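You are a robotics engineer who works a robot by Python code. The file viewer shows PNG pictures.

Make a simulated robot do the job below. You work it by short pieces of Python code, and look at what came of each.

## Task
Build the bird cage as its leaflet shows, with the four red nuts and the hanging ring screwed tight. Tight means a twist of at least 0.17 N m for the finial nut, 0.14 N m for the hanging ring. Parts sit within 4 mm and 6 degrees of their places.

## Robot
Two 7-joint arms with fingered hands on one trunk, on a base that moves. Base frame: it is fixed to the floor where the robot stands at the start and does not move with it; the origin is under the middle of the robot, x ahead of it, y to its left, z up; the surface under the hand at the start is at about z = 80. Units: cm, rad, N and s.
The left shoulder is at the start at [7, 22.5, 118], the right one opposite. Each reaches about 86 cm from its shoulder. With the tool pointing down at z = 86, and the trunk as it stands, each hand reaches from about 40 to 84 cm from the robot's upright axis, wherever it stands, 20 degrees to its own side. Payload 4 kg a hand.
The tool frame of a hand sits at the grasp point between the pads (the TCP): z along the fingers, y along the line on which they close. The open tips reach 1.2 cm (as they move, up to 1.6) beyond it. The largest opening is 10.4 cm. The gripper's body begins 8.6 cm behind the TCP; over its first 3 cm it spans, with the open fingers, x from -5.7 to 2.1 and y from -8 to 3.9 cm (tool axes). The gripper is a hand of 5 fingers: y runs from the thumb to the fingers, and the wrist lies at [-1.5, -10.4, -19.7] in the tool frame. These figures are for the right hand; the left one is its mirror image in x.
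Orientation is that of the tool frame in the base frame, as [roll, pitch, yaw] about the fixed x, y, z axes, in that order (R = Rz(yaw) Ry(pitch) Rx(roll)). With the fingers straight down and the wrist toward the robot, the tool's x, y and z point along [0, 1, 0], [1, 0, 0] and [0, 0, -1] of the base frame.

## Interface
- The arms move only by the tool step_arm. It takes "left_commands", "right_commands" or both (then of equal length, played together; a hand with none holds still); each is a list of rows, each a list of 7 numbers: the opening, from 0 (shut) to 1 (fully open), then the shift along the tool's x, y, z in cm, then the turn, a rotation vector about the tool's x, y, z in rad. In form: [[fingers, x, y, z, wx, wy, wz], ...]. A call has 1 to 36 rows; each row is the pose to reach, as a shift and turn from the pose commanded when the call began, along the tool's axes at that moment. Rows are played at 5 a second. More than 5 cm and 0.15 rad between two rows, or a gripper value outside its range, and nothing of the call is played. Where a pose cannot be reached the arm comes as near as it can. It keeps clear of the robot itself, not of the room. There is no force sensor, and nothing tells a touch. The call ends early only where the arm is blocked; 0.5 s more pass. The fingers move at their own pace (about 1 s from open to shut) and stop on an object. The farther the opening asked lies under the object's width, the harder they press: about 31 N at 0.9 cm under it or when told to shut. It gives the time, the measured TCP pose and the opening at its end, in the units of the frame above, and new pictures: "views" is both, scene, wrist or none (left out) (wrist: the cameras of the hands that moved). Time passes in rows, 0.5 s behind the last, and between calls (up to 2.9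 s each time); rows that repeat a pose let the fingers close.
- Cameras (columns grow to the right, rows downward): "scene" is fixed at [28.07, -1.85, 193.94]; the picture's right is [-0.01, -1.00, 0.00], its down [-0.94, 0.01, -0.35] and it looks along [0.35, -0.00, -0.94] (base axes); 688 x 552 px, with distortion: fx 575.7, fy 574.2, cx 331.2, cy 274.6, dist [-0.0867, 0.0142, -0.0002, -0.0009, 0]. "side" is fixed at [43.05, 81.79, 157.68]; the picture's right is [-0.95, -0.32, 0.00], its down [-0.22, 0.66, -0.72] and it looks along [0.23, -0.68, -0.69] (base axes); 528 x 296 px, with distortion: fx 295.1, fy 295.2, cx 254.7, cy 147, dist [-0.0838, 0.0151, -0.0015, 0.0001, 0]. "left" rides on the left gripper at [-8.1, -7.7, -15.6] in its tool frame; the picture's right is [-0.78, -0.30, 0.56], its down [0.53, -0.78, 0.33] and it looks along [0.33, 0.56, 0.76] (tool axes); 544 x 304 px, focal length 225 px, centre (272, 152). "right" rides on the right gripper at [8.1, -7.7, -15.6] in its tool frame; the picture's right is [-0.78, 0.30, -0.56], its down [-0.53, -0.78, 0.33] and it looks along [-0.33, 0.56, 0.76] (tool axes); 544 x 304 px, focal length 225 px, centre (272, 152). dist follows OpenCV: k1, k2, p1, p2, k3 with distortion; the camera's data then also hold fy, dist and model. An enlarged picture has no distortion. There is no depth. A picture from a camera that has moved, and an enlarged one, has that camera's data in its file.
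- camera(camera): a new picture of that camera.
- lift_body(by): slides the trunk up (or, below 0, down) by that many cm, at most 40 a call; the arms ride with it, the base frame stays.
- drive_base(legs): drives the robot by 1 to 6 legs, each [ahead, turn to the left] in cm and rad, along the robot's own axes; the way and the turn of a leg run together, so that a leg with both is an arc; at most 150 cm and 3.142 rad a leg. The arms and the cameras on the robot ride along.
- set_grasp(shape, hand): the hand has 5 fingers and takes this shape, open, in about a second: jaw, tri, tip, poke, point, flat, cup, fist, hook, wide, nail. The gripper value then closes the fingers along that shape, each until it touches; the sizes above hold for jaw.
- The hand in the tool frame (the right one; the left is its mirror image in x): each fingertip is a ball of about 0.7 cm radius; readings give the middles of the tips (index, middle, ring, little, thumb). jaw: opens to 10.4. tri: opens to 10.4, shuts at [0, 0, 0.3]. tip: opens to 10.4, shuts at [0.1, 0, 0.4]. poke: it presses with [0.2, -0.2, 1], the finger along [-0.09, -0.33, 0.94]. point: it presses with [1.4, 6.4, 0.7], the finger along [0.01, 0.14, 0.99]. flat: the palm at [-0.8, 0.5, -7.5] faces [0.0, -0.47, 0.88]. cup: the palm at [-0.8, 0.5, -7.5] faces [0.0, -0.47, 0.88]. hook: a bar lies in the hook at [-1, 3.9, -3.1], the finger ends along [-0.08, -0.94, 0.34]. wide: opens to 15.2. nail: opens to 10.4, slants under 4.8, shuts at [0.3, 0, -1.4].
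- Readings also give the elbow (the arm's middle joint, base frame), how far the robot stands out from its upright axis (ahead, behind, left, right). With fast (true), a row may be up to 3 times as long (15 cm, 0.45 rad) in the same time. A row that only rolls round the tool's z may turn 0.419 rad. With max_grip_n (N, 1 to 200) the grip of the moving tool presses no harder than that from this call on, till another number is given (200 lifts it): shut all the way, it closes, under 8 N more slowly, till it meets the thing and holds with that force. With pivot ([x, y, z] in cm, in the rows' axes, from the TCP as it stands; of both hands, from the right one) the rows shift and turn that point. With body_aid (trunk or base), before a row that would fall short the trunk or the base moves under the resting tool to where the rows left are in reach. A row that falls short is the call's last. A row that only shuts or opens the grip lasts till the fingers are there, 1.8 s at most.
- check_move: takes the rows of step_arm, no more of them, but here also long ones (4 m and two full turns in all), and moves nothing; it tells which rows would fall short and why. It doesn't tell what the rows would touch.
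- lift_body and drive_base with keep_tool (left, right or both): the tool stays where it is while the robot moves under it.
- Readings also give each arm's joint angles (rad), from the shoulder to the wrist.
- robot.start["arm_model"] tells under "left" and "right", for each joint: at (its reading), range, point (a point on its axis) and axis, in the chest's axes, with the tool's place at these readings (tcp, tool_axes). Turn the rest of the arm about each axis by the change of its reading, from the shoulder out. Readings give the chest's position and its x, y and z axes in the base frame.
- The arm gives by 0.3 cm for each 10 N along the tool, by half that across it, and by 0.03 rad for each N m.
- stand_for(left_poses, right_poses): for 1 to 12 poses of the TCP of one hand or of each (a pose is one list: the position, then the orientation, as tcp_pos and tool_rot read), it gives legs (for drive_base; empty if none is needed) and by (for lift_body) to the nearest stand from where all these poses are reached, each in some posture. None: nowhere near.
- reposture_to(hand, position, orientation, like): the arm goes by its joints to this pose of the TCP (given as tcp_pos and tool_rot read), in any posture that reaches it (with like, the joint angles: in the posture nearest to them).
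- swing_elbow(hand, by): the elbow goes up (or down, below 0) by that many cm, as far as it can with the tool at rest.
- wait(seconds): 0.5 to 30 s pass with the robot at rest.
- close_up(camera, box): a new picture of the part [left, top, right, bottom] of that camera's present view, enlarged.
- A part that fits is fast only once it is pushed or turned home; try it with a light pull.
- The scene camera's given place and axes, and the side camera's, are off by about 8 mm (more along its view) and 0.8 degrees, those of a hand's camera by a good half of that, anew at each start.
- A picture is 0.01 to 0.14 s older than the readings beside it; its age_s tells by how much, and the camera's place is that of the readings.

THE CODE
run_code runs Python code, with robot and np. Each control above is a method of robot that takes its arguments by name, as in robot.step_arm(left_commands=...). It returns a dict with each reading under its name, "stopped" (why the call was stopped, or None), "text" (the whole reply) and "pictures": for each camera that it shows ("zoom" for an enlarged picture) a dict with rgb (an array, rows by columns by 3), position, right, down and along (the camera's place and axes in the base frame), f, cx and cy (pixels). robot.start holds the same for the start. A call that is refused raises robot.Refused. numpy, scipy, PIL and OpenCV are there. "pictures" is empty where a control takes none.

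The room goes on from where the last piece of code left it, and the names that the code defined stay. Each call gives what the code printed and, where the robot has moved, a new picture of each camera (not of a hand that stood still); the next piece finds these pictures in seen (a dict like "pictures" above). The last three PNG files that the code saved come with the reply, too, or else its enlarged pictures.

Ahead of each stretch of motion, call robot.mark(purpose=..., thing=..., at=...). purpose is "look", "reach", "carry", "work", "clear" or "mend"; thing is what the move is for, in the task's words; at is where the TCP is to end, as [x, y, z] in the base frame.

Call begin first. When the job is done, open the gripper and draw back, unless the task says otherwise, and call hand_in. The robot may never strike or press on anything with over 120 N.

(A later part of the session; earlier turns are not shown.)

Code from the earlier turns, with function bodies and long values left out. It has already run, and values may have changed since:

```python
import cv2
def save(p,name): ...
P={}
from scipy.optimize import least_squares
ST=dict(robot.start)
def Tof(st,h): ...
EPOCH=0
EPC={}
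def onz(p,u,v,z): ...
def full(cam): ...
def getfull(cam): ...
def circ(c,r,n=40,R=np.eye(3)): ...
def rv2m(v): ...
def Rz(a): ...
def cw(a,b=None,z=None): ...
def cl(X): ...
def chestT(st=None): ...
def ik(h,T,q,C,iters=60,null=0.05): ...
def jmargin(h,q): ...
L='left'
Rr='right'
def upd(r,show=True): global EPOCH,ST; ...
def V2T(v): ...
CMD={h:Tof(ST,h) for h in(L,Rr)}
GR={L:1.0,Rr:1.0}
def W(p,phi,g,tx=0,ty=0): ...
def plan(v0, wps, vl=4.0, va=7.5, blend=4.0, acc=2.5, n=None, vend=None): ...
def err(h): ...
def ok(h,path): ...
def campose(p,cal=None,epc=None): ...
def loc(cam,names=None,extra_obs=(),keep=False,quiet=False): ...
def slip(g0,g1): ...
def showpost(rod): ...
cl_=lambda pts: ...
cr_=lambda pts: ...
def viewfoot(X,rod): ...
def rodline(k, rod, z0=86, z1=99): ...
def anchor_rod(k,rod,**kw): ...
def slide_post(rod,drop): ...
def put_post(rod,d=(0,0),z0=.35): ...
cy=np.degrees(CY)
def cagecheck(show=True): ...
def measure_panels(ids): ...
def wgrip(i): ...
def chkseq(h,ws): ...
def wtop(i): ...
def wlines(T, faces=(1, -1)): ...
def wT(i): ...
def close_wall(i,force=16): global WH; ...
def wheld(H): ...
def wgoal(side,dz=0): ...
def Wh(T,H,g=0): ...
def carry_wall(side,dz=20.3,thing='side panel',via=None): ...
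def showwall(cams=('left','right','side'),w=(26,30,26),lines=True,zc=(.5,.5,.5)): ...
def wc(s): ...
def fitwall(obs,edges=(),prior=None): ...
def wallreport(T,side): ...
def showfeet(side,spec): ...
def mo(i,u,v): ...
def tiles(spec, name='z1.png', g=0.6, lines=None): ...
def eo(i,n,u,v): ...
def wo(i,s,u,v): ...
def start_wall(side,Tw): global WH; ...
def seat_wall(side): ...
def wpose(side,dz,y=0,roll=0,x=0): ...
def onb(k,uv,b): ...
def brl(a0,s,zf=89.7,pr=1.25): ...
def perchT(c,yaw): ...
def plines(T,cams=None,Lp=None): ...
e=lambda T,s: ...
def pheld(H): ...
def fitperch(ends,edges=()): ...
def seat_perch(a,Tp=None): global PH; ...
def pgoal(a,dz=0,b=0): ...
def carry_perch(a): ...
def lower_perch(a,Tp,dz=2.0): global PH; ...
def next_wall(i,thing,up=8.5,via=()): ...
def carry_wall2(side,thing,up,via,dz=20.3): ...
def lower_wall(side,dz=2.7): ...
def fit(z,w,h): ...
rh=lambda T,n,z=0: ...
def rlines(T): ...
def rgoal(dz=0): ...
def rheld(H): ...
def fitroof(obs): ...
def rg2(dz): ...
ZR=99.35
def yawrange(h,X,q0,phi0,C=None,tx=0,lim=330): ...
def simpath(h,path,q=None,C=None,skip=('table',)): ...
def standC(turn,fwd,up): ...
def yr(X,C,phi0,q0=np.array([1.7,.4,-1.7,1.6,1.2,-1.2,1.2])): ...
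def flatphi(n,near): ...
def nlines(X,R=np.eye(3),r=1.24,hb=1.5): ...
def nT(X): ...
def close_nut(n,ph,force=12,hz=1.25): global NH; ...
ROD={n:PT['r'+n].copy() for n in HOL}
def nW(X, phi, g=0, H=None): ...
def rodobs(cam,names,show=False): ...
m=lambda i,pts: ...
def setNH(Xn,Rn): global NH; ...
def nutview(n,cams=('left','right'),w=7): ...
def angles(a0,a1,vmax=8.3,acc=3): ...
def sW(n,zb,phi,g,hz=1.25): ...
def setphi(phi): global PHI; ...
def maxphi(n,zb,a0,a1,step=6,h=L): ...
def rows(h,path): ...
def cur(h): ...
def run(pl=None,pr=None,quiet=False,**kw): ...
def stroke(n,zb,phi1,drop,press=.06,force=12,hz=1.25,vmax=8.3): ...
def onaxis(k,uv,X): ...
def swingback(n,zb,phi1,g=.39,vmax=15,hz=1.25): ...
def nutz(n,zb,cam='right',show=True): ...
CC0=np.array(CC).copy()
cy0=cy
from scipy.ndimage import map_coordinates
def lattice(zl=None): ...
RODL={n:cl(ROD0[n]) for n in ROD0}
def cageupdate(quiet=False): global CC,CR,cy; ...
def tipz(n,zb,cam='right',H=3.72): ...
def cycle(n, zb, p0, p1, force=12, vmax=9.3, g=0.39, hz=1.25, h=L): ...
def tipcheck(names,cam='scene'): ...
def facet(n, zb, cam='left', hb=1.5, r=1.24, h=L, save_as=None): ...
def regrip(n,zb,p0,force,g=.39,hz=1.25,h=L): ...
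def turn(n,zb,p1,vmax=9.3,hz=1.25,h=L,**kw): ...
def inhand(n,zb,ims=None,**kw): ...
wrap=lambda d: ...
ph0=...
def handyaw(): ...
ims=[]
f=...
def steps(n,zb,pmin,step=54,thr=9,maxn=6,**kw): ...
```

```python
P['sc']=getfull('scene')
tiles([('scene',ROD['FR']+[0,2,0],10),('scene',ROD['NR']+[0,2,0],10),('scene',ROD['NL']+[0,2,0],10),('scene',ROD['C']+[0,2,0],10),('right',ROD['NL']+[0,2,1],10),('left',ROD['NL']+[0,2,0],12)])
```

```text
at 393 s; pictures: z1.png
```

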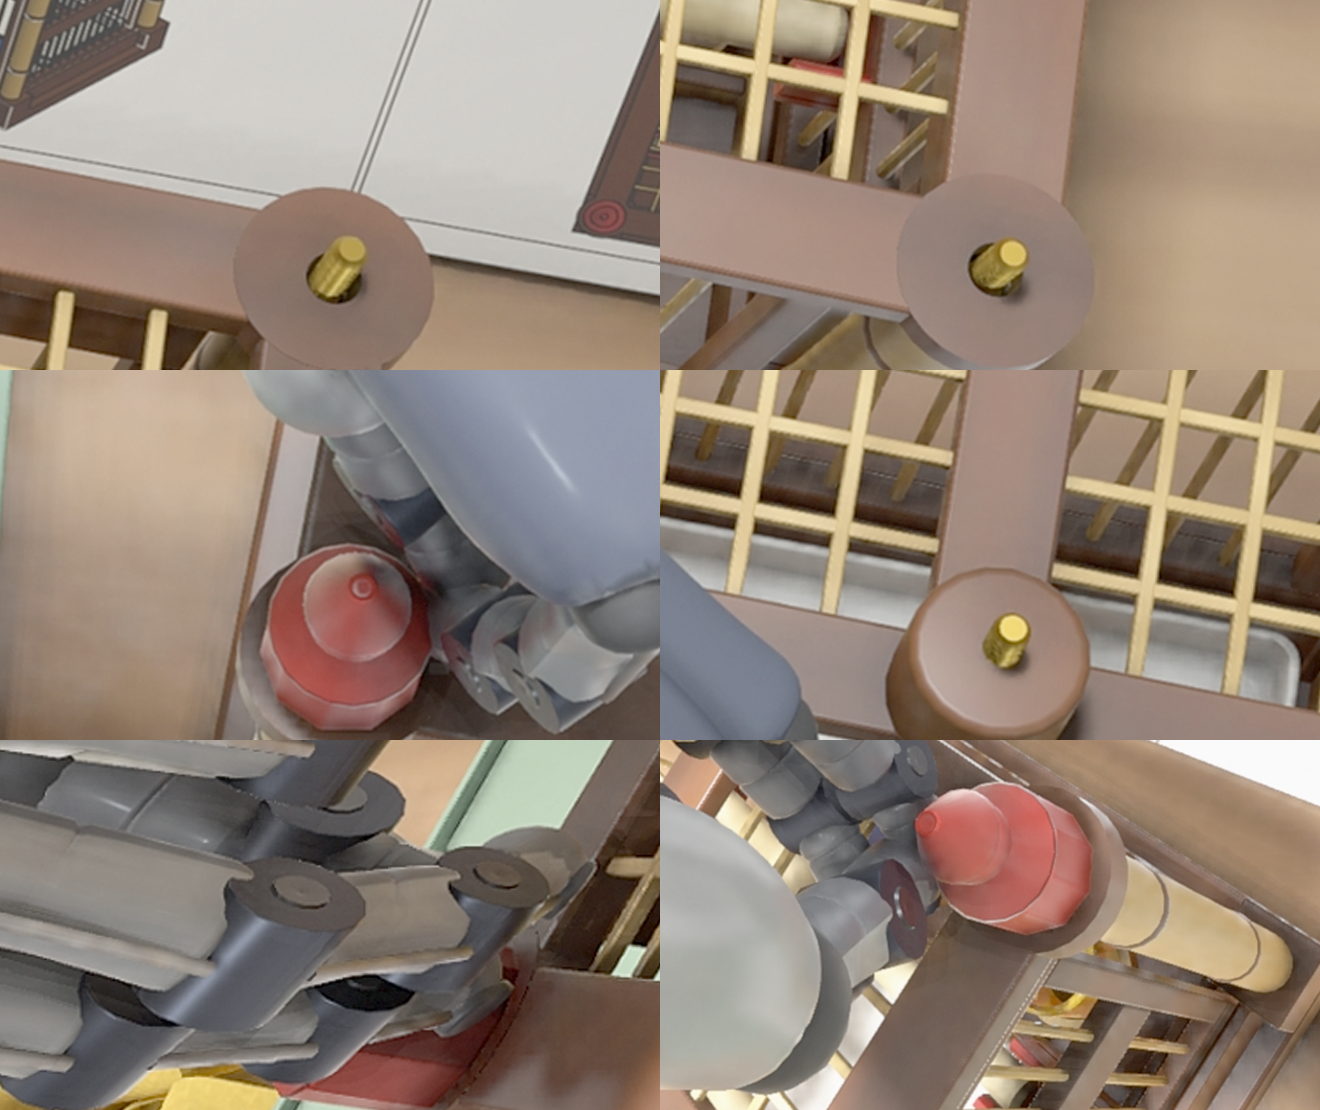

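```python
def setcage(pts):
    global CC,cy,CR
    A=np.array([RODL[n][:2] for n in pts]); B=np.array([pts[n][:2] for n in pts]); a=A-A.mean(0); b=B-B.mean(0)
    w=np.arctan2((a[:,0]*b[:,1]-a[:,1]*b[:,0]).sum(),(a*b).sum()); cy=np.degrees(w); CR=Rz(w); CC=np.r_[B.mean(0)-CR[:2,:2]@A.mean(0),0]
    for n in ROD: ROD[n]=cw(*RODL[n])
    print('cage total',(CC-CC0)[:2].round(2),round(cy-cy0,2),'res',{n:(ROD[n]-pts[n])[:2].round(2).tolist() for n in pts})
print(CC0)
setcage({'FR':onz('f0',*mo(0,349,250),ROD['FR'][2]),'NR':onz('f1',*mo(1,1011,253),ROD['NR'][2]),'C':onz('f3',*mo(3,1012,629),ROD['C'][2])})
print('NL nut tip',onz('f2',*mo(2,362,586),ZR+3.75)[:2]-ROD['NL'][:2]); cageupdate()
print(np.linalg.inv(CMD[L])@[*ROD['NL'][:2],ZR,1], ST['left_fingertips'])
ims=[]; print(facet('NL',99.39,'left',save_as=ims),facet('NL',99.39,'scene',save_as=ims)); save(np.hstack([fit(i,660,420) for i in ims]),'z1.png')
```

```text
[ 60.673 -22.934   0.   ]
cage total [-1.46  1.91] -1.31 res {'FR': [-0.0, -0.01], 'NR': [-0.02, -0.02], 'C': [0.02, 0.03]}
NL nut tip [ 0.024 -0.011]
cage step [ 0.03 -0.03 -0.2 ] total [-1.43  1.88] -1.5 score 19.4
[-2.036 -0.408  1.32   1.   ] [[-0.78, 0.56, 0.24], [0.9, 0.41, 0.2], [2.44, -0.37, -6.59], [3.76, -0.48, -7.12], [-0.09, -0.01, -0.11]]
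(np.float64(16.1), np.float64(0.32), [-0.11, -0.1]) (np.float64(23.2), np.float64(0.11), [-0.03, -0.02])
at 393 s; pictures: z1.png
```

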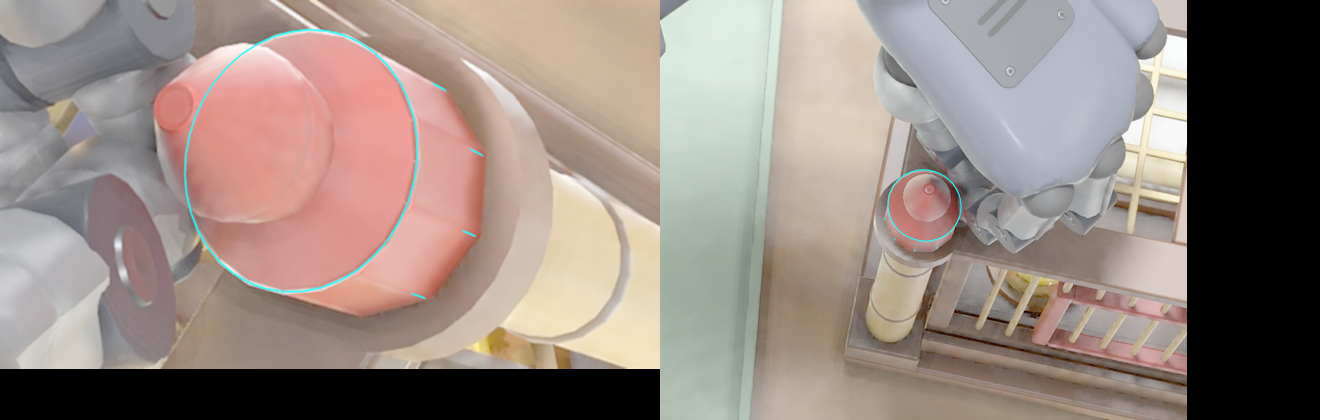

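```python
c=cur(L); ex_=CMD[L][:3,0]; a=c.copy(); a[:3]+=.3*ex_; a[6]=.08; b=a.copy(); b[6]=.42
v=sW('NL',99.40,-109,.42); pL=np.vstack([a,b,plan(b,[v],vl=.9,va=6,acc=2)])
robot.mark(purpose='mend',thing='red nut',at=list(map(float,v[:3])))
if ok(L,pL):
    run(pL); cageupdate(); ims=[]; print(facet('NL',99.39,'left',save_as=ims),'tipz',tipz('NL',99.40)); nutz('NL',99.39)
```

```text
left t=396.8 tcp [  52.09   -9.63  100.58 -109.14   -0.03   -0.23] err [-0.05  0.03 -0.07  0.04  0.23 -0.14] open 4.36 elbow [53.82, 29.96, 126.42] q [1.941, 0.723, -1.922, 2.018, 2.105, -0.782, -0.538] chest z 117.5
cage step [-0.    0.    0.01] total [-1.43  1.89] -1.5 score 21.1
(np.float64(17.5), np.float64(0.39), [-0.17, -0.07]) tipz None
at 397 s; pictures: scene, left, side, z1.png
```

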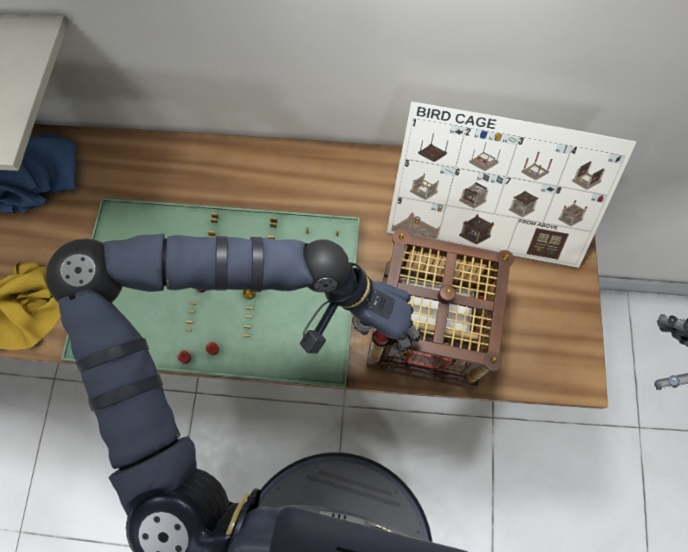

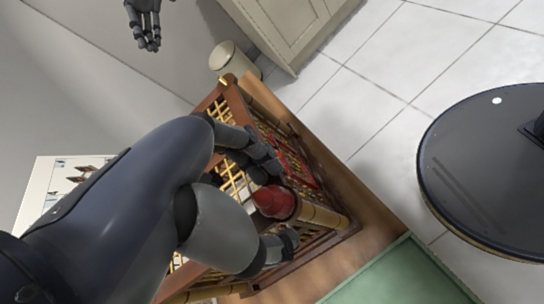

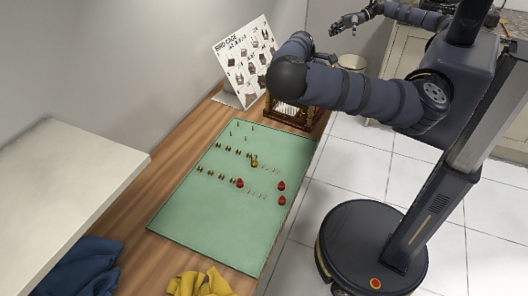

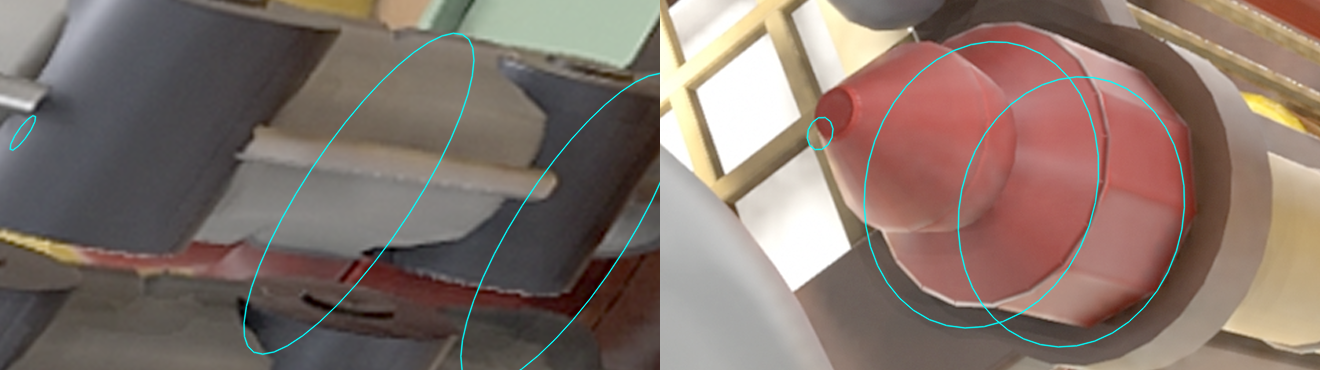

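```python
def intool(X,h=L):
    T=Tof(ST,h); e_=EPC.get((h,EPOCH)); X=np.array(X,float)
    if e_ is not None:
        t=campose(getfull(h))[1]; X=rv2m(e_[:3]).T@(X-t)+t-e_[3:]
    return (np.linalg.inv(T)@[*X,1])[:3]
def grab(cam=L,n=3):
    ps=[full(cam) for _ in range(n)]; p=dict(ps[0]); p['g']=np.mean([q['rgb'].astype('f4').mean(2) for q in ps],0); return p
HANDPOLY=np.array([(0,215),(110,160),(190,100),(230,105),(300,150),(315,215),(305,270),(250,304),(0,304)],np.int32)
def camrot(a,b,mind=70):
    # turn of the camera from picture a to b, in base axes (deg), from far things only
    R,t=campose(a); H_,W_=a['g'].shape; uu,vv=np.meshgrid(np.arange(W_)+.5,np.arange(H_)+.5); d=np.stack([(uu-a['cx'])/a['f'],(vv-a['cy'])/a['f'],np.ones_like(uu)],-1); dw=d@R.T
    s=(80.3-t[2])/np.minimum(dw[...,2],-1e-6); hit=t+dw*s[...,None]; loc_=(hit[...,:2]-[45,0])@Rz(np.radians(-5.5))[:2,:2]
    far=(loc_[...,0]<-4)|(hit[...,1]<-62)|(np.linalg.norm(hit-t,axis=-1)>mind+25)
    for zz in(99.5,90,107):
        s2=(zz-t[2])/np.minimum(dw[...,2],-1e-6); h2=(t+dw*s2[...,None]-CC)@CR; far&=~((np.abs(h2[...,0])<12.5)&(np.abs(h2[...,1])<12.5))
    mk=np.ones((H_,W_),np.uint8); cv2.fillPoly(mk,[HANDPOLY],0); far&=mk>0; far[:5]=far[-5:]=False; far[:,:5]=far[:,-5:]=False
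    hp=lambda g:cv2.GaussianBlur(np.log(g+15),(0,0),1.2)-cv2.GaussianBlur(np.log(g+15),(0,0),5)
    A,B=hp(a['g']),hp(b['g']); gm=np.hypot(*np.gradient(A)); sel=far&(gm>np.percentile(gm[far],70)); D=d[sel]; y=A[sel]
    def res(x):
        q=D@rv2m(R.T@x); return (map_coordinates(B,[q[:,1]/q[:,2]*a['f']+a['cy']-.5,q[:,0]/q[:,2]*a['f']+a['cx']-.5],order=3,prefilter=False)-map_coordinates(A,[D[:,1]*a['f']+a['cy']-.5,D[:,0]*a['f']+a['cx']-.5],order=3,prefilter=False))/.004
    s=least_squares(res,np.zeros(3),loss='cauchy',x_scale=.002,diff_step=None); return np.degrees(s.x),int(sel.sum())
a0=grab(); a1=grab(); print('still',camrot(a0,a1))
def centre(n,zb,want=(0,-.05),**kw):
    f=facet(n,zb,'left',**kw); Xt=intool(np.r_[ROD[n][:2]+f[2],zb]); d=CMD[L][:3,:3]@np.r_[Xt[:2]-want,0]; print('nut in tool',Xt.round(2),'phase',f[0]); v=cur(L); v[:2]+=d[:2]; return v,f
v,f=centre('NL',99.39); w=v.copy(); w[6]=0
robot.mark(purpose='work',thing='red nut',at=list(map(float,v[:3])))
run(np.array([v,w]),max_grip_n=28); print(ST['left_fingertips']); cageupdate(); ims=[]; print(facet('NL',99.39,'left',save_as=ims)); save(ims[0],'z1.png')
```

```text
still (array([0.   , 0.   , 0.001]), 20397)
nut in tool [-0.07  0.13  1.19] phase 17.5
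left t=398.7 tcp [  51.69   -9.76  100.69 -109.14   -0.15   -0.23] err [-0.32  0.05  0.04 -0.07  0.27 -0.14] open 1.05 elbow [53.68, 30.05, 126.35] q [1.943, 0.719, -1.922, 2.023, 2.101, -0.777, -0.529] chest z 117.51
[[-0.87, 0.72, 0.48], [0.85, 1.27, 0.34], [2.51, -0.77, -5.6], [3.67, -0.8, -6.18], [-0.15, -1.61, 0.26]]
cage step [0. 0. 0.] total [-1.43  1.89] -1.49 score 21.4
(np.float64(15.0), np.float64(0.2), [-0.12, -0.2])
at 399 s; pictures: scene, left, side, z1.png
```

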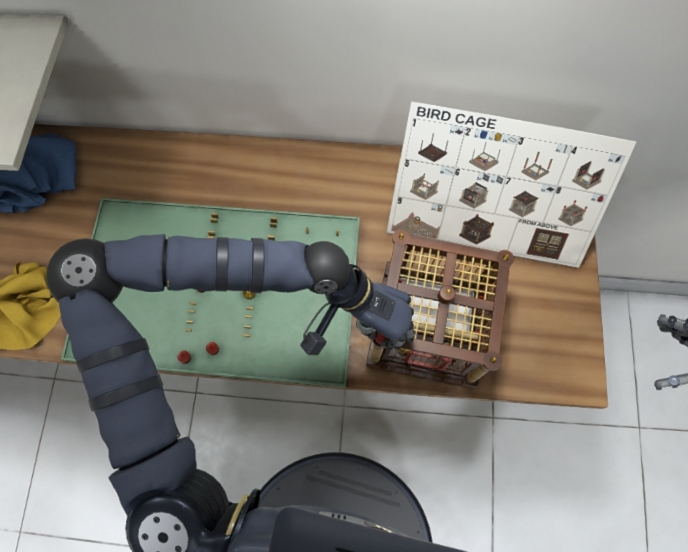

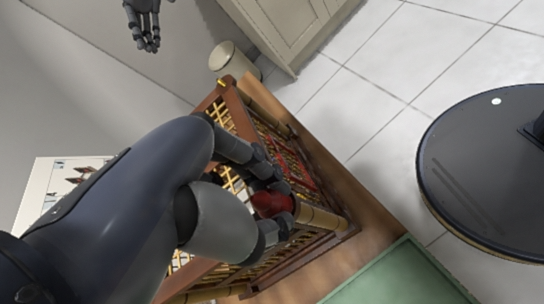

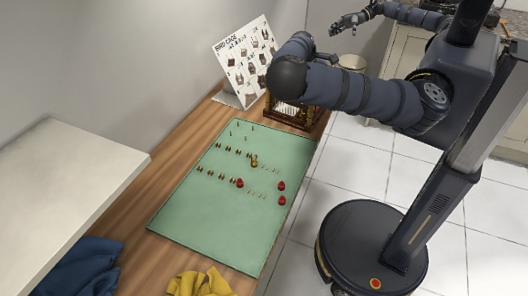

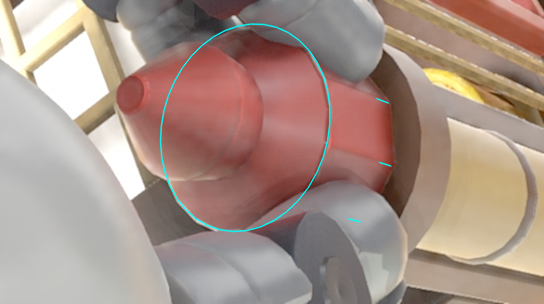

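```python
def grabc(cam=L,n=2):
    p=grab(cam,n); R,t=campose(p,epc={}); T=Tof(ST,cam); D=CMD[cam]@np.linalg.inv(T)   # camera pose if the tool stood at its commanded pose
    p['Rc']=D[:3,:3]@R; p['tc']=D[:3,:3]@t+D[:3,3]; p['cmd']=CMD[cam].copy(); return p
def deflect(a,b,show=False):
    # extra turn (deg, base axes) of the hand in b over a, beyond the commanded move; uses the floor and far things
    R,t=a['Rc'],a['tc']; H_,W_=a['g'].shape; uu,vv=np.meshgrid(np.arange(W_)+.5,np.arange(H_)+.5); d=np.stack([(uu-a['cx'])/a['f'],(vv-a['cy'])/a['f'],np.ones_like(uu)],-1); dw=d@R.T
    def masked(R,t,dw,uu,vv):
        hit=t+dw*((80.3-t[2])/np.minimum(dw[...,2],-1e-6))[...,None]; lc=(hit[...,:2]-[45,0])@Rz(np.radians(-5.5))[:2,:2]
        ok_=(lc[...,0]<-5)&(dw[...,2]<-.25)
        for zz in(99.5,90,104):
            h2=(t+dw*((zz-t[2])/np.minimum(dw[...,2],-1e-6))[...,None]-CC)@CR; ok_&=~((np.abs(h2[...,0])<12.5)&(np.abs(h2[...,1])<12.5))
        mk=np.ones((H_,W_),np.uint8); cv2.fillPoly(mk,[HANDPOLY],0); mk[:6]=mk[-6:]=0; mk[:,:6]=mk[:,-6:]=0
        return ok_&(mk[np.clip(vv.astype(int),0,H_-1),np.clip(uu.astype(int),0,W_-1)]>0)
    F=t+dw*(-t[2]/np.minimum(dw[...,2],-1e-6))[...,None]; far=masked(R,t,dw,uu,vv)&(np.hypot(F[...,0]-10.8,F[...,1]+1.6)>40)&(np.hypot(F[...,0]-30,F[...,1])<110)
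    q=(F-b['tc'])@b['Rc']; ub,vb=q[...,0]/q[...,2]*a['f']+a['cx'],q[...,1]/q[...,2]*a['f']+a['cy']; far&=masked(b['Rc'],b['tc'],F-b['tc'],ub,vb)
    hp=lambda g:cv2.GaussianBlur(np.log(g+15),(0,0),1.3)-cv2.GaussianBlur(np.log(g+15),(0,0),5)
    A,B=hp(a['g']),hp(b['g']); gm=np.hypot(*np.gradient(A))
    if far.sum()<500: return None
    sel=far&(gm>np.percentile(gm[far],65)); Fs=F[sel]; y=A[sel]
    def res(x):
        q=(Fs-b['tc'])@(rv2m(x)@b['Rc']); return (map_coordinates(B,[q[:,1]/q[:,2]*a['f']+a['cy']-.5,q[:,0]/q[:,2]*a['f']+a['cx']-.5],order=1)-y)/.004
    s=least_squares(res,np.zeros(3),loss='cauchy',x_scale=.002,jac='3-point',diff_step=None)
    if show: im=a['rgb'].copy(); im[sel]=(0,255,255); save(im,'z3.png')
    return np.degrees(s.x).round(3),int(sel.sum())
g0=grabc(); print('open -> shut',camrot(a0,g0), deflect(g0,grabc(),True))
tiles([('left',np.r_[ROD['NL'][:2],100.6],7),('scene',np.r_[ROD['NL'][:2],100.6],9)],lines=nlines(np.r_[ROD['NL'][:2],99.39]))
```

```text
open -> shut (array([-0.016,  0.123, -0.071]), 20397) (array([ 0.001, -0.   ,  0.001]), 6354)
at 399 s; pictures: z3.png, z1.png
```

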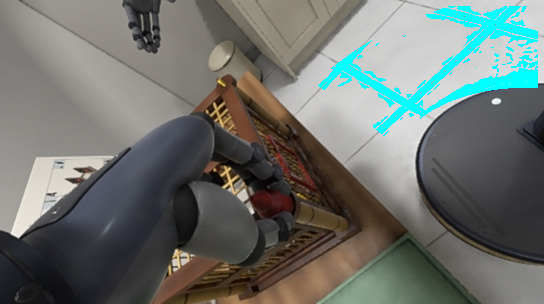

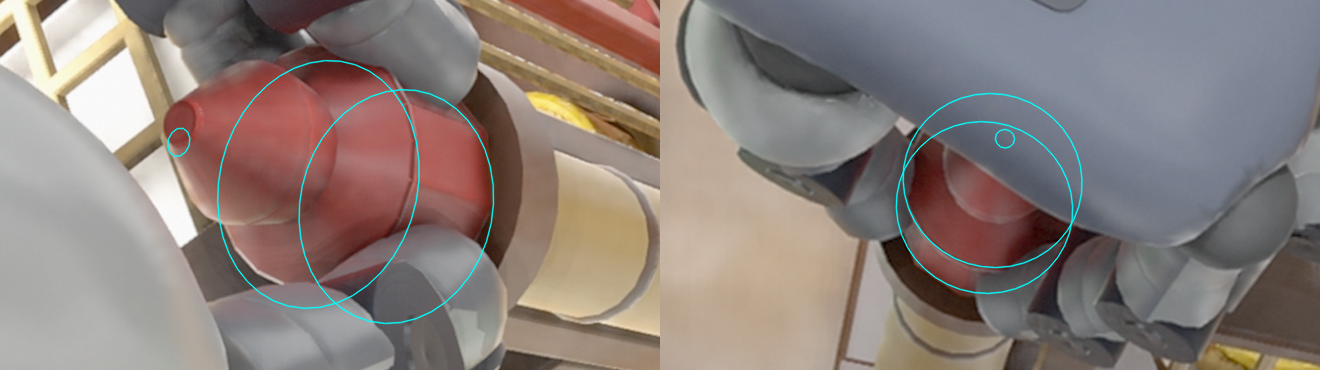

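```python
def twist(n,zb,d,gprev,ims,**kw):
    turn(n,zb,cur(L)[3]-d,vmax=4); g=grabc(); df=deflect(gprev,g); f=facet(n,zb,'left',save_as=ims,**kw); Xt=intool(np.r_[ROD[n][:2]+f[2],zb])
    print('phi',round(cur(L)[3]),'give',df,'facet',f[:2],'in tool',Xt[:2].round(2),'err',err(L).round(2),[ST['left_fingertips'][i][:2] for i in(0,1,4)]); cageupdate(); return g
ims=[]; g1=twist('NL',99.39,10,g0,ims); save(np.hstack(ims),'z1.png')
```

```text
phi -119 give (array([-0.719, -0.239, -0.531]), 6121) facet (np.float64(23.3), np.float64(0.18)) in tool [ 0.32 -0.47] err [-0.32  0.02 -0.01 -0.43  0.24 -0.22] [[-0.72, 0.58], [0.55, 1.24], [-0.47, -1.31]]
cage step [ 0.05  0.01 -0.16] total [-1.38  1.91] -1.65 score 21.3
at 400 s; pictures: scene, left, side, z1.png
```

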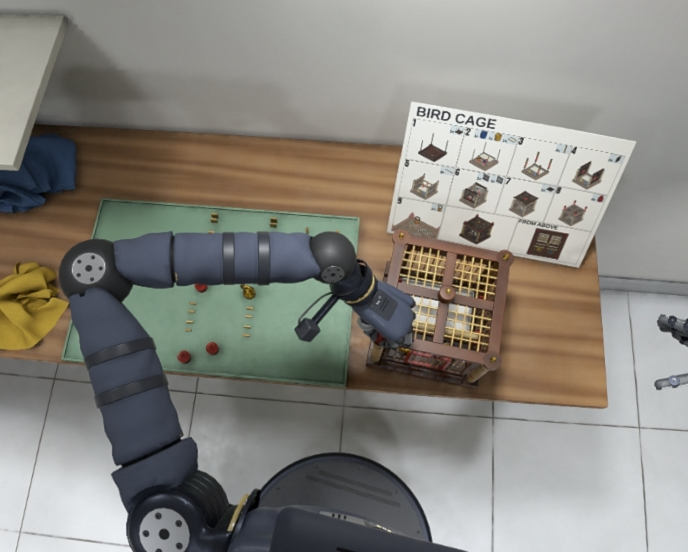

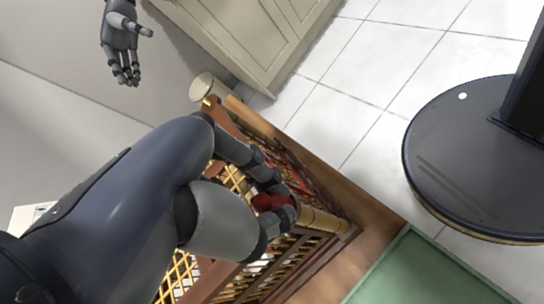

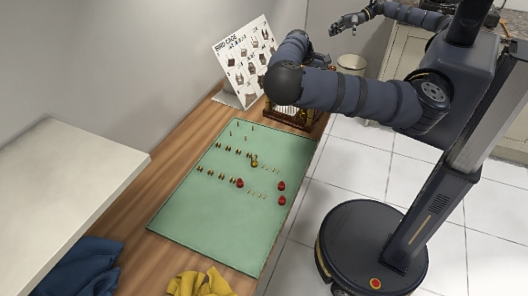

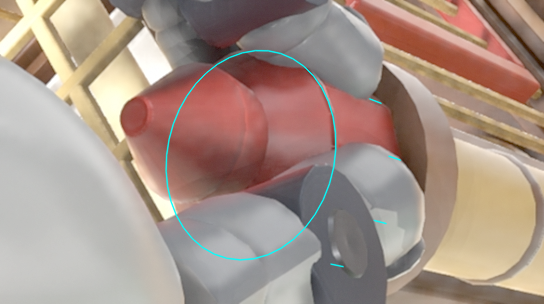

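```python
def relax(a,b,show=False):
    # 6-dof move of the tool from picture a to b (same command), by photometric fit on floor, table and roof planes
    R,t=a['Rc'],a['tc']; H_,W_=a['g'].shape; uu,vv=np.meshgrid(np.arange(W_)+.5,np.arange(H_)+.5); dw=np.stack([(uu-a['cx'])/a['f'],(vv-a['cy'])/a['f'],np.ones_like(uu)],-1)@R.T
    dz=np.minimum(dw[...,2],-1e-3); S=-t[2]/dz; S=np.minimum(S,220/np.linalg.norm(dw,axis=-1))
    sT=(80.5-t[2])/dz; hT=t+dw*sT[...,None]; lc=(hT[...,:2]-[45,0])@Rz(np.radians(-5.5))[:2,:2]; onT=(lc[...,0]>1)&(lc[...,0]<55)&(hT[...,1]>-58); S=np.where(onT,sT,S)
    o=cl(t); dl=dw@CR; lo=(np.array([-9.6,-9.6,81])-o)/dl; hi=(np.array([9.6,9.6,99.2])-o)/dl; tn=np.minimum(lo,hi).max(-1); tf=np.maximum(lo,hi).min(-1); inC=(tn<tf)&(tn>0)
    sR=(99.2-t[2])/dz; hR=(t+dw*sR[...,None]-CC)@CR; onR=(np.abs(hR[...,0])<10.4)&(np.abs(hR[...,1])<10.4)
    S=np.where(onR,sR,S); F=t+dw*S[...,None]; ok_=(onR|~cv2.dilate(inC.astype(np.uint8),np.ones((15,15),np.uint8)).astype(bool))
    ok_&=~((~onR)&(~onT)&(np.hypot(F[...,0]-10.8,F[...,1]+1.6)<42))
    mk=np.ones((H_,W_),np.uint8); cv2.fillPoly(mk,[HANDPOLY],0); mk[:6]=mk[-6:]=0; mk[:,:6]=mk[:,-6:]=0; ok_&=mk>0
    hp=lambda g:cv2.GaussianBlur(np.log(g+15),(0,0),1.3)-cv2.GaussianBlur(np.log(g+15),(0,0),5)
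    A,B=hp(a['g']),hp(b['g']); gm=np.hypot(*np.gradient(A)); sel=ok_&(gm>np.percentile(gm[ok_],72)); Fs=F[sel]; y=A[sel]; p0=a['cmd'][:3,3]
    def res(x):
        Rx=rv2m(x[:3]); q=(Fs-(p0+Rx@(b['tc']-p0)+x[3:]))@(Rx@b['Rc']); return (map_coordinates(B,[q[:,1]/q[:,2]*a['f']+a['cy']-.5,q[:,0]/q[:,2]*a['f']+a['cx']-.5],order=1,mode='nearest')-y)/.01
    x=np.zeros(6)
    for fs in(10,1): x=least_squares(res,x,loss='cauchy',f_scale=fs,x_scale=[.002]*3+[.05]*3,jac='3-point').x
    if show: im=a['rgb'].copy(); im[sel]=(0,255,255); save(im,'z3.png')
    return np.degrees(x[:3]).round(3),x[3:].round(3)
v=cur(L); v[6]=.4; run(np.array([v])); g2=grabc(); print('relax',relax(g1,g2,True),camrot(g1,g2)); cageupdate()
ims=[]; f=facet('NL',99.39,'left',save_as=ims); print(f,intool(np.r_[ROD['NL'][:2]+f[2],99.39]).round(2)); save(ims[0],'z1.png')
```

```text
left t=401.6 tcp [  51.93   -9.8   100.65 -119.05   -0.26    0.06] err [-0.08  0.01  0.   -0.26  0.08 -0.05] open 4.27 elbow [54.37, 28.94, 124.63] q [1.868, 0.702, -1.841, 1.953, 2.185, -0.895, -0.754] chest z 117.5
relax (array([ 0.169, -0.158,  0.146]), array([0.281, 0.179, 0.195])) (array([ 0.124, -0.171,  0.105]), 21733)
cage step [ 0.   -0.   -0.02] total [-1.37  1.91] -1.67 score 21.1
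(np.float64(17.6), np.float64(0.4), [-0.12, -0.06]) [ 0.1  -0.2   1.26]
at 402 s; pictures: scene, left, side, z3.png, z1.png
```

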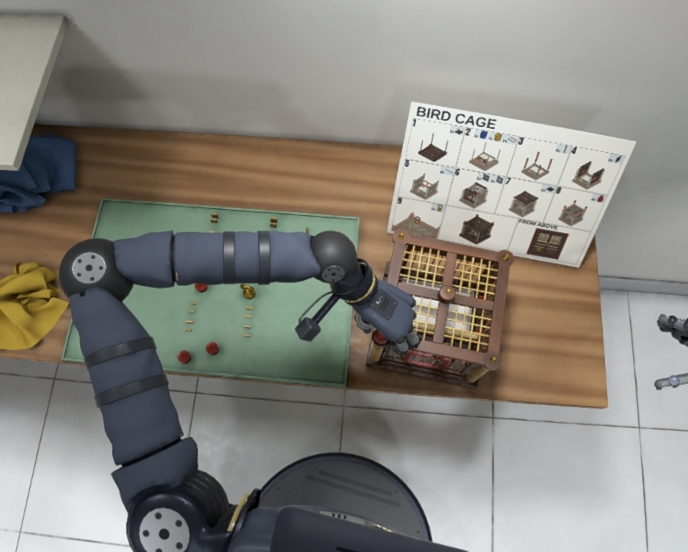

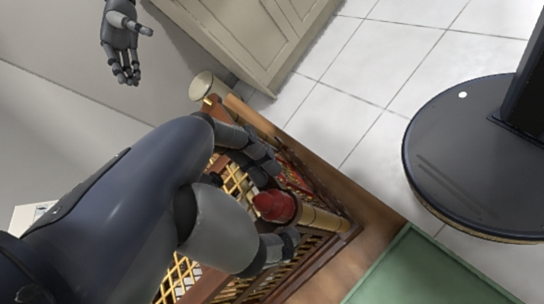

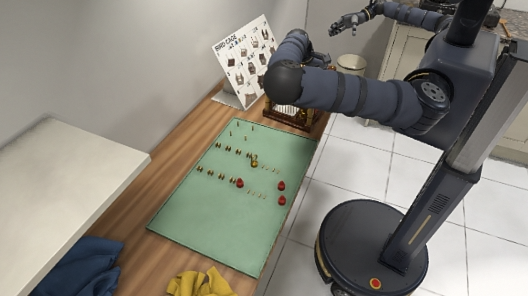

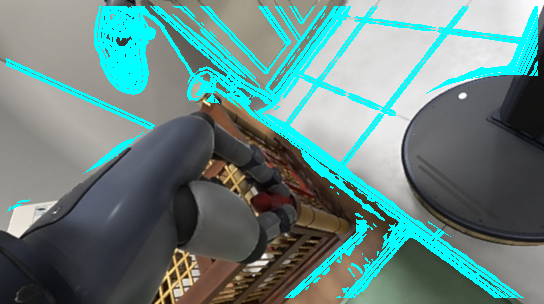

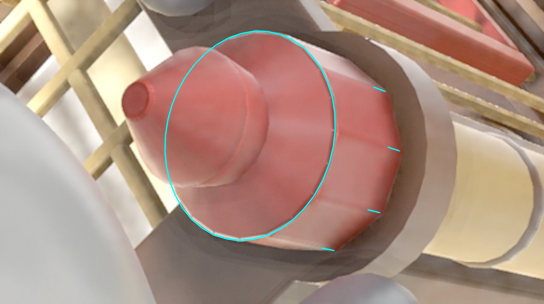

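```python
c=cur(L); v=c.copy(); v[2]+=1.0; v[3]=-109; run(np.array([c+(v-c)*s for s in(.4,.8,1)]),quiet=True)
upd(robot.set_grasp(shape='tip',hand='left')); GR[L]=1.0; print(ST['left_fingertips'])
v=cur(L); v[6]=.37; run(np.array([v])); print(ST['left_fingertips'])
ims=[]; f=facet('NL',99.39,'left',save_as=ims); print(f,intool(np.r_[ROD['NL'][:2]+f[2],99.39]).round(2)); save(ims[0],'z1.png')
```

```text
[[0.0, 5.77, 0.22], [0.82, -0.45, -4.31], [2.43, -0.71, -5.64], [3.61, -0.81, -6.16], [-0.02, -5.89, 0.16]]
left t=405.3 tcp [  51.88   -9.91  101.66 -109.25   -0.26    0.11] err [-0.13 -0.1   0.01 -0.29 -0.02 -0.25] open 3.8 elbow [53.54, 30.14, 126.63] q [1.951, 0.723, -1.906, 2.021, 2.108, -0.792, -0.527] chest z 117.68
[[-0.13, 2.56, 0.37], [0.86, -0.39, -4.68], [2.46, -0.71, -5.59], [3.61, -0.81, -6.16], [-0.1, -2.81, 0.24]]
(np.float64(16.5), np.float64(0.3), [-0.16, -0.05]) [ 0.1  -0.3   2.27]
at 405 s; pictures: scene, left, side, z1.png
```

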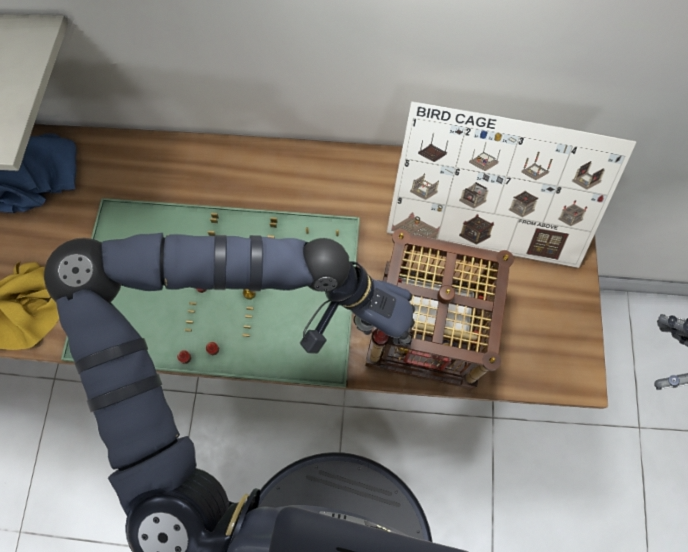

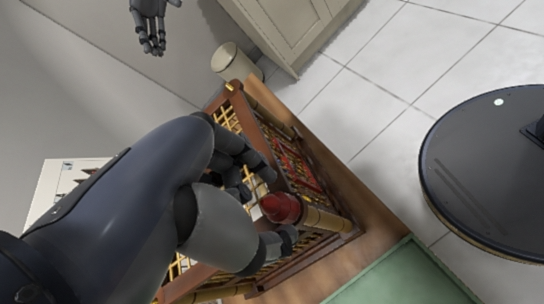

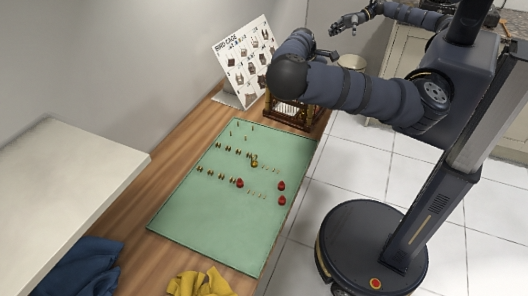

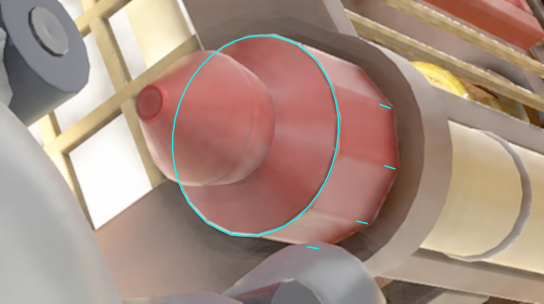

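```python
def tipcircles(h=L,idx=(0,4),r=.7):
    T=Tof(ST,h); o=campose(getfull(h))[1]; out=[]
    for i in idx:
        X=(T@[*ST[h+'_fingertips'][i],1])[:3]; d=(X-o)/np.linalg.norm(X-o); a=np.cross(d,[0,0,1]); a/=np.linalg.norm(a); out.append(circ(X,r,30,np.c_[a,np.cross(d,a),d]))
    return out
Xc=np.r_[ROD['NL'][:2]+f[2],99.39]; T=Tof(ST,L)
tiles([('left',(T@[0,1.5,.5,1])[:3],8),('left',(T@[0,-1.5,.5,1])[:3],8),('scene',Xc+[0,0,2],10),('right',Xc+[0,0,2],8)],lines=nlines(Xc)+tipcircles())
```

```text
at 405 s; pictures: z1.png
```

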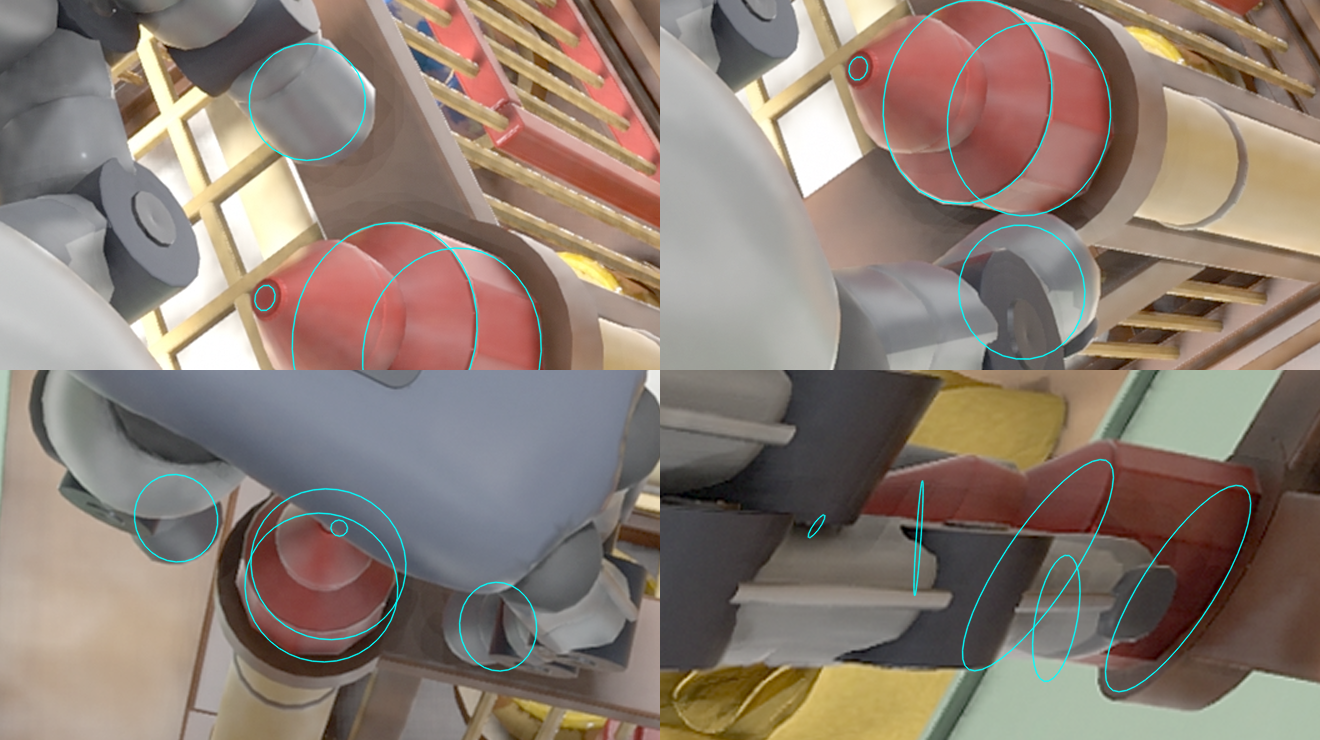

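```python
OFF=np.array([.12,.05])   # TCP over the rod, in tool axes, for the pinch
def sW(n,zb,phi,g,hz=1.25):
    a=np.radians(phi); return W([*(ROD[n][:2]+OFF[0]*np.array([-np.sin(a),np.cos(a)])+OFF[1]*np.array([np.cos(a),np.sin(a)])),zb+hz],phi,g)
v=sW('NL',99.39,-106,.37); c=cur(L); w=v.copy(); w[6]=0
run(np.array([c+(v-c)*.5,v,w]),max_grip_n=22); print(ST['left_fingertips']); g0=grabc()
ims=[]; f=facet('NL',99.39,'left',save_as=ims); print(f,intool(np.r_[ROD['NL'][:2]+f[2],99.39]).round(2)); cageupdate()
def turn(n,zb,p1,vmax=9.3,hz=1.25,h=L,**kw):
    c=cur(h); ax=ROD[n][:2] if abs(c[3])>=0 else 0; d=c[:2]-ROD[n][:2]
    B=np.array([np.r_[ROD[n][:2]+Rz(np.radians(a-c[3]))[:2,:2]@d,c[2],a,c[4:]] for a in angles(c[3],p1,vmax,2)])
    if ok(h,B): run(**({'pl':B} if h==L else {'pr':B}),quiet=True,**kw); return True
if abs(ST['left_fingertips'][0][1]-ST['left_fingertips'][4][1])>2.6:
    g1=twist('NL',99.39,18,g0,ims); print(relax(g0,g1))
save(np.hstack(ims),'z1.png')
```

```text
left t=407.3 tcp [  52.38   -9.67  100.57 -106.16   -0.15    0.06] err [ 0.05  0.03 -0.07 -0.16 -0.01 -0.16] open 1.94 elbow [53.72, 30.36, 126.39] q [1.95, 0.73, -1.936, 2.035, 2.059, -0.75, -0.469] chest z 117.68
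[[-0.1, 1.24, 0.27], [0.91, -0.38, -4.86], [2.53, -0.66, -5.71], [3.67, -0.79, -6.4], [-0.03, -1.63, 0.25]]
(np.float64(20.4), np.float64(0.23), [0.13, 0.02]) [-0.04 -0.06  1.18]
cage step [-0.03  0.07 -0.22] total [-1.41  1.97] -1.89 score 21.3
phi -124 give (array([-0.2  , -0.159,  0.456]), 5843) facet (np.float64(4.4), np.float64(0.09)) in tool [-0.27 -0.21] err [ 0.07 -0.12 -0.01 -0.35 -0.04  0.31] [[-0.11, 1.11], [0.91, -0.15], [-0.45, -1.19]]
cage step [-0.26  0.32  1.14] total [-1.66  2.3 ] -0.75 score 20.5
(array([ 0.017, -0.178,  0.581]), array([ 0.248, -0.063,  0.732]))
at 409 s; pictures: scene, left, side, z1.png
```

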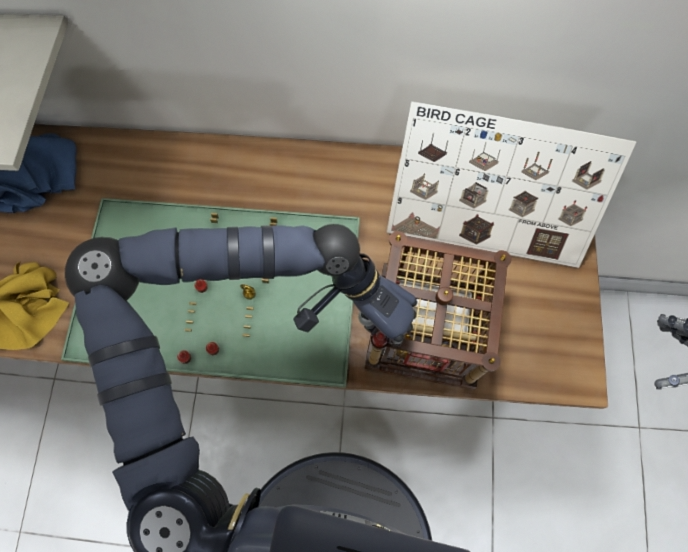

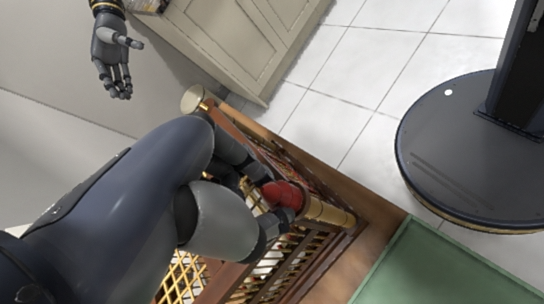

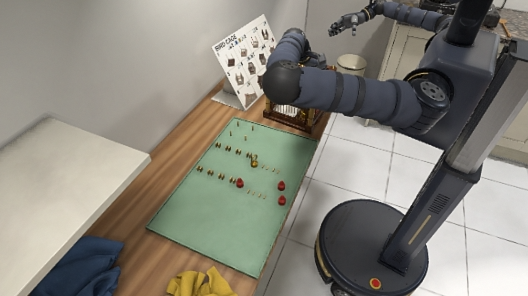

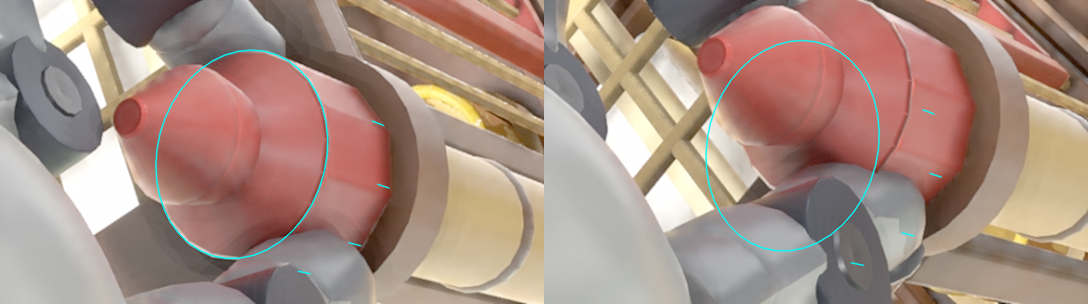

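```python
g1=grabc(); v=cur(L); v[6]=.42; run(np.array([v])); g2=grabc(); print('relax',relax(g1,g2),camrot(g1,g2)); cageupdate()
ims=[]; f=facet('NL',99.39,'left',save_as=ims); print(f,intool(np.r_[ROD['NL'][:2]+f[2],99.39]).round(2),'cage yaw',cy); print(facet('NL',99.39,'scene',save_as=ims)); save(np.hstack([fit(i,660,420) for i in ims]),'z1.png')
```

```text
left t=410.6 tcp [  52.21   -9.79  100.56 -123.86   -0.26   -0.11] err [-0.06 -0.07 -0.08 -0.15  0.24  0.14] open 4.39 elbow [54.66, 28.61, 124.28] q [1.843, 0.686, -1.824, 1.909, 2.229, -0.955, -0.862] chest z 117.53
relax (array([ 0.273,  0.316, -0.159]), array([-0.326,  0.106, -0.1  ])) (array([ 0.262,  0.21 , -0.308]), 21712)
cage step [-0.02  0.02  0.12] total [-1.68  2.32] -0.63 score 20.8
(np.float64(15.2), np.float64(0.37), [0.01, -0.23]) [-0.52  0.08  1.17] cage yaw -12.148980436132266
(np.float64(24.3), np.float64(0.13), [-0.04, -0.03])
at 411 s; pictures: scene, left, side, z1.png
```

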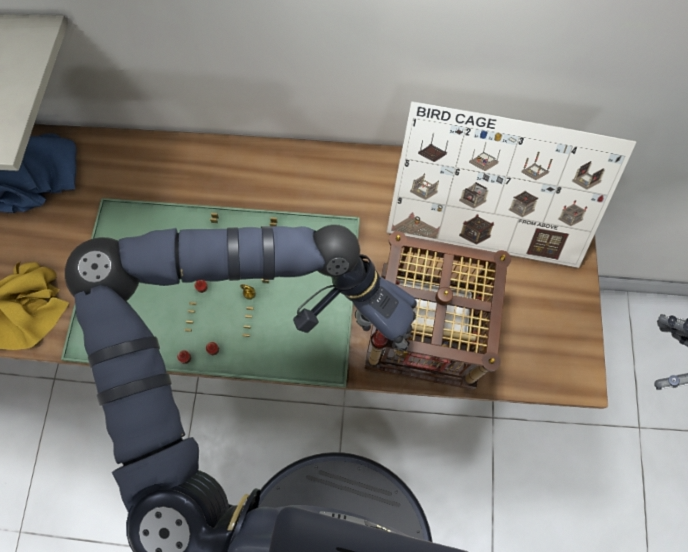

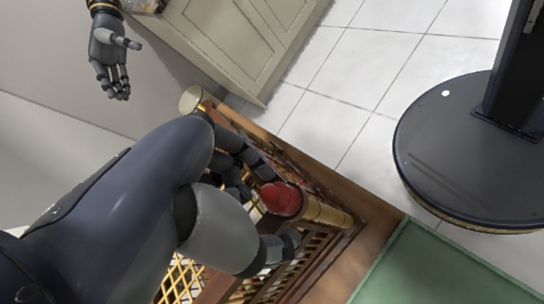

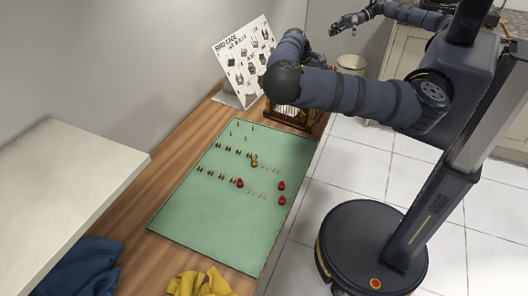

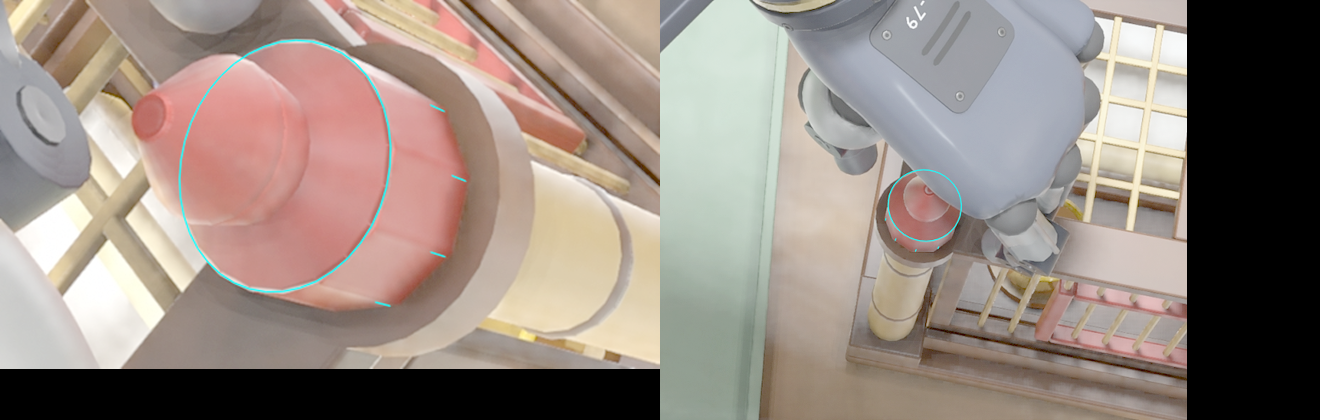

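```python
print(ST['right_joint angles'],cur(Rr).round(1))
def yr2(h,X,C,phi0,q0,mg=.06):
    q=np.array(q0,float)
    for it in range(4): q,er,ps=ik(h,V2T(W(X,phi0,0)),q,C)
    if er>.1: return None
    out=[]
    for sg in(1,-1):
        qq=q.copy(); ph=phi0
        while abs(ph-phi0)<330:
            q2,er,ps=ik(h,V2T(W(X,ph+sg*8,0)),qq,C,30)
            if er>.05 or jmargin(h,q2)[0]<mg or np.abs(q2-qq).max()>.5: break
            qq=q2; ph+=sg*8
        out.append((ph,jmargin(h,q2)[1]))
    return out,q.round(2).tolist()
C=chestT()
for n in ['NL','FL','FR','NR','C']:
    X=np.r_[ROD[n][:2],100.9 if n!='C' else 102.9]
    print(n,'L',yr2(L,X,C,-30,[1.7,.4,-1.7,1.6,1.2,-1.2,1.2]))
    print('   R flipped',yr2(Rr,X,C,-20,ST['right_joint angles']))
    print('   R plain',yr2(Rr,X,C,20,[1.7,.8,-1.7,1.8,1.2,-1.2,1.0]))
```

```text
[0.332, 1.379, -0.291, 1.442, -0.74, 1.042, -2.998] [ 48. -56. 103. -34.  17.  62.   1.]
NL L ([(90, 7), (-270, 6)], [1.82, 0.59, -1.69, 2.35, 1.08, -1.43, 1.6])
   R flipped ([(60, 7), (-316, 3)], [1.91, 0.15, -1.74, 2.09, -1.93, 1.56, -1.13])
   R plain ([(228, 6), (-108, 2)], [1.72, 0.4, -1.61, 2.17, 1.1, -1.25, 1.23])
FL L ([(90, 6), (-158, 6)], [1.69, 0.54, -1.64, 1.7, 1.12, -1.19, 1.05])
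   R flipped ([(36, 7), (-84, 2)], [1.66, 0.1, -1.59, 1.42, -2.12, 1.45, -1.74])
   R plain ([(100, 4), (-84, 2)], [1.63, 0.26, -1.56, 1.44, 1.26, -1.06, 0.63])
FR L ([(18, 2), (-118, 2)], [1.68, -0.02, -1.63, 1.21, 1.12, -1.23, 1.11])
   R flipped ([(20, 7), (-132, 6)], [1.5, 0.6, -1.38, 1.69, -2.19, 1.44, -2.02])
   R plain ([(116, 6), (-132, 6)], [1.61, 0.71, -1.54, 1.59, 1.44, -1.0, 0.27])
NR L ([(26, 2), (-198, 2)], [1.82, -0.02, -1.68, 1.84, 1.13, -1.46, 1.7])
   R flipped ([(36, 7), (-308, 3)], [1.58, 0.85, -1.45, 2.41, -2.12, 1.66, -1.59])
   R plain ([(220, 7), (-124, 7)], [1.68, 1.07, -1.57, 2.34, 1.27, -1.09, 0.71])
C L ([(90, 2), (-190, 6)], [1.79, 0.31, -1.66, 1.85, 1.13, -1.35, 1.39])
   R flipped ([(36, 7), (-316, 3)], [1.72, 0.47, -1.57, 1.97, -2.07, 1.57, -1.59])
   R plain ([(164, 6), (-132, 7)], [1.7, 0.64, -1.56, 1.95, 1.27, -1.11, 0.75])
at 411 s; pictures: none, as the robot has not moved
```

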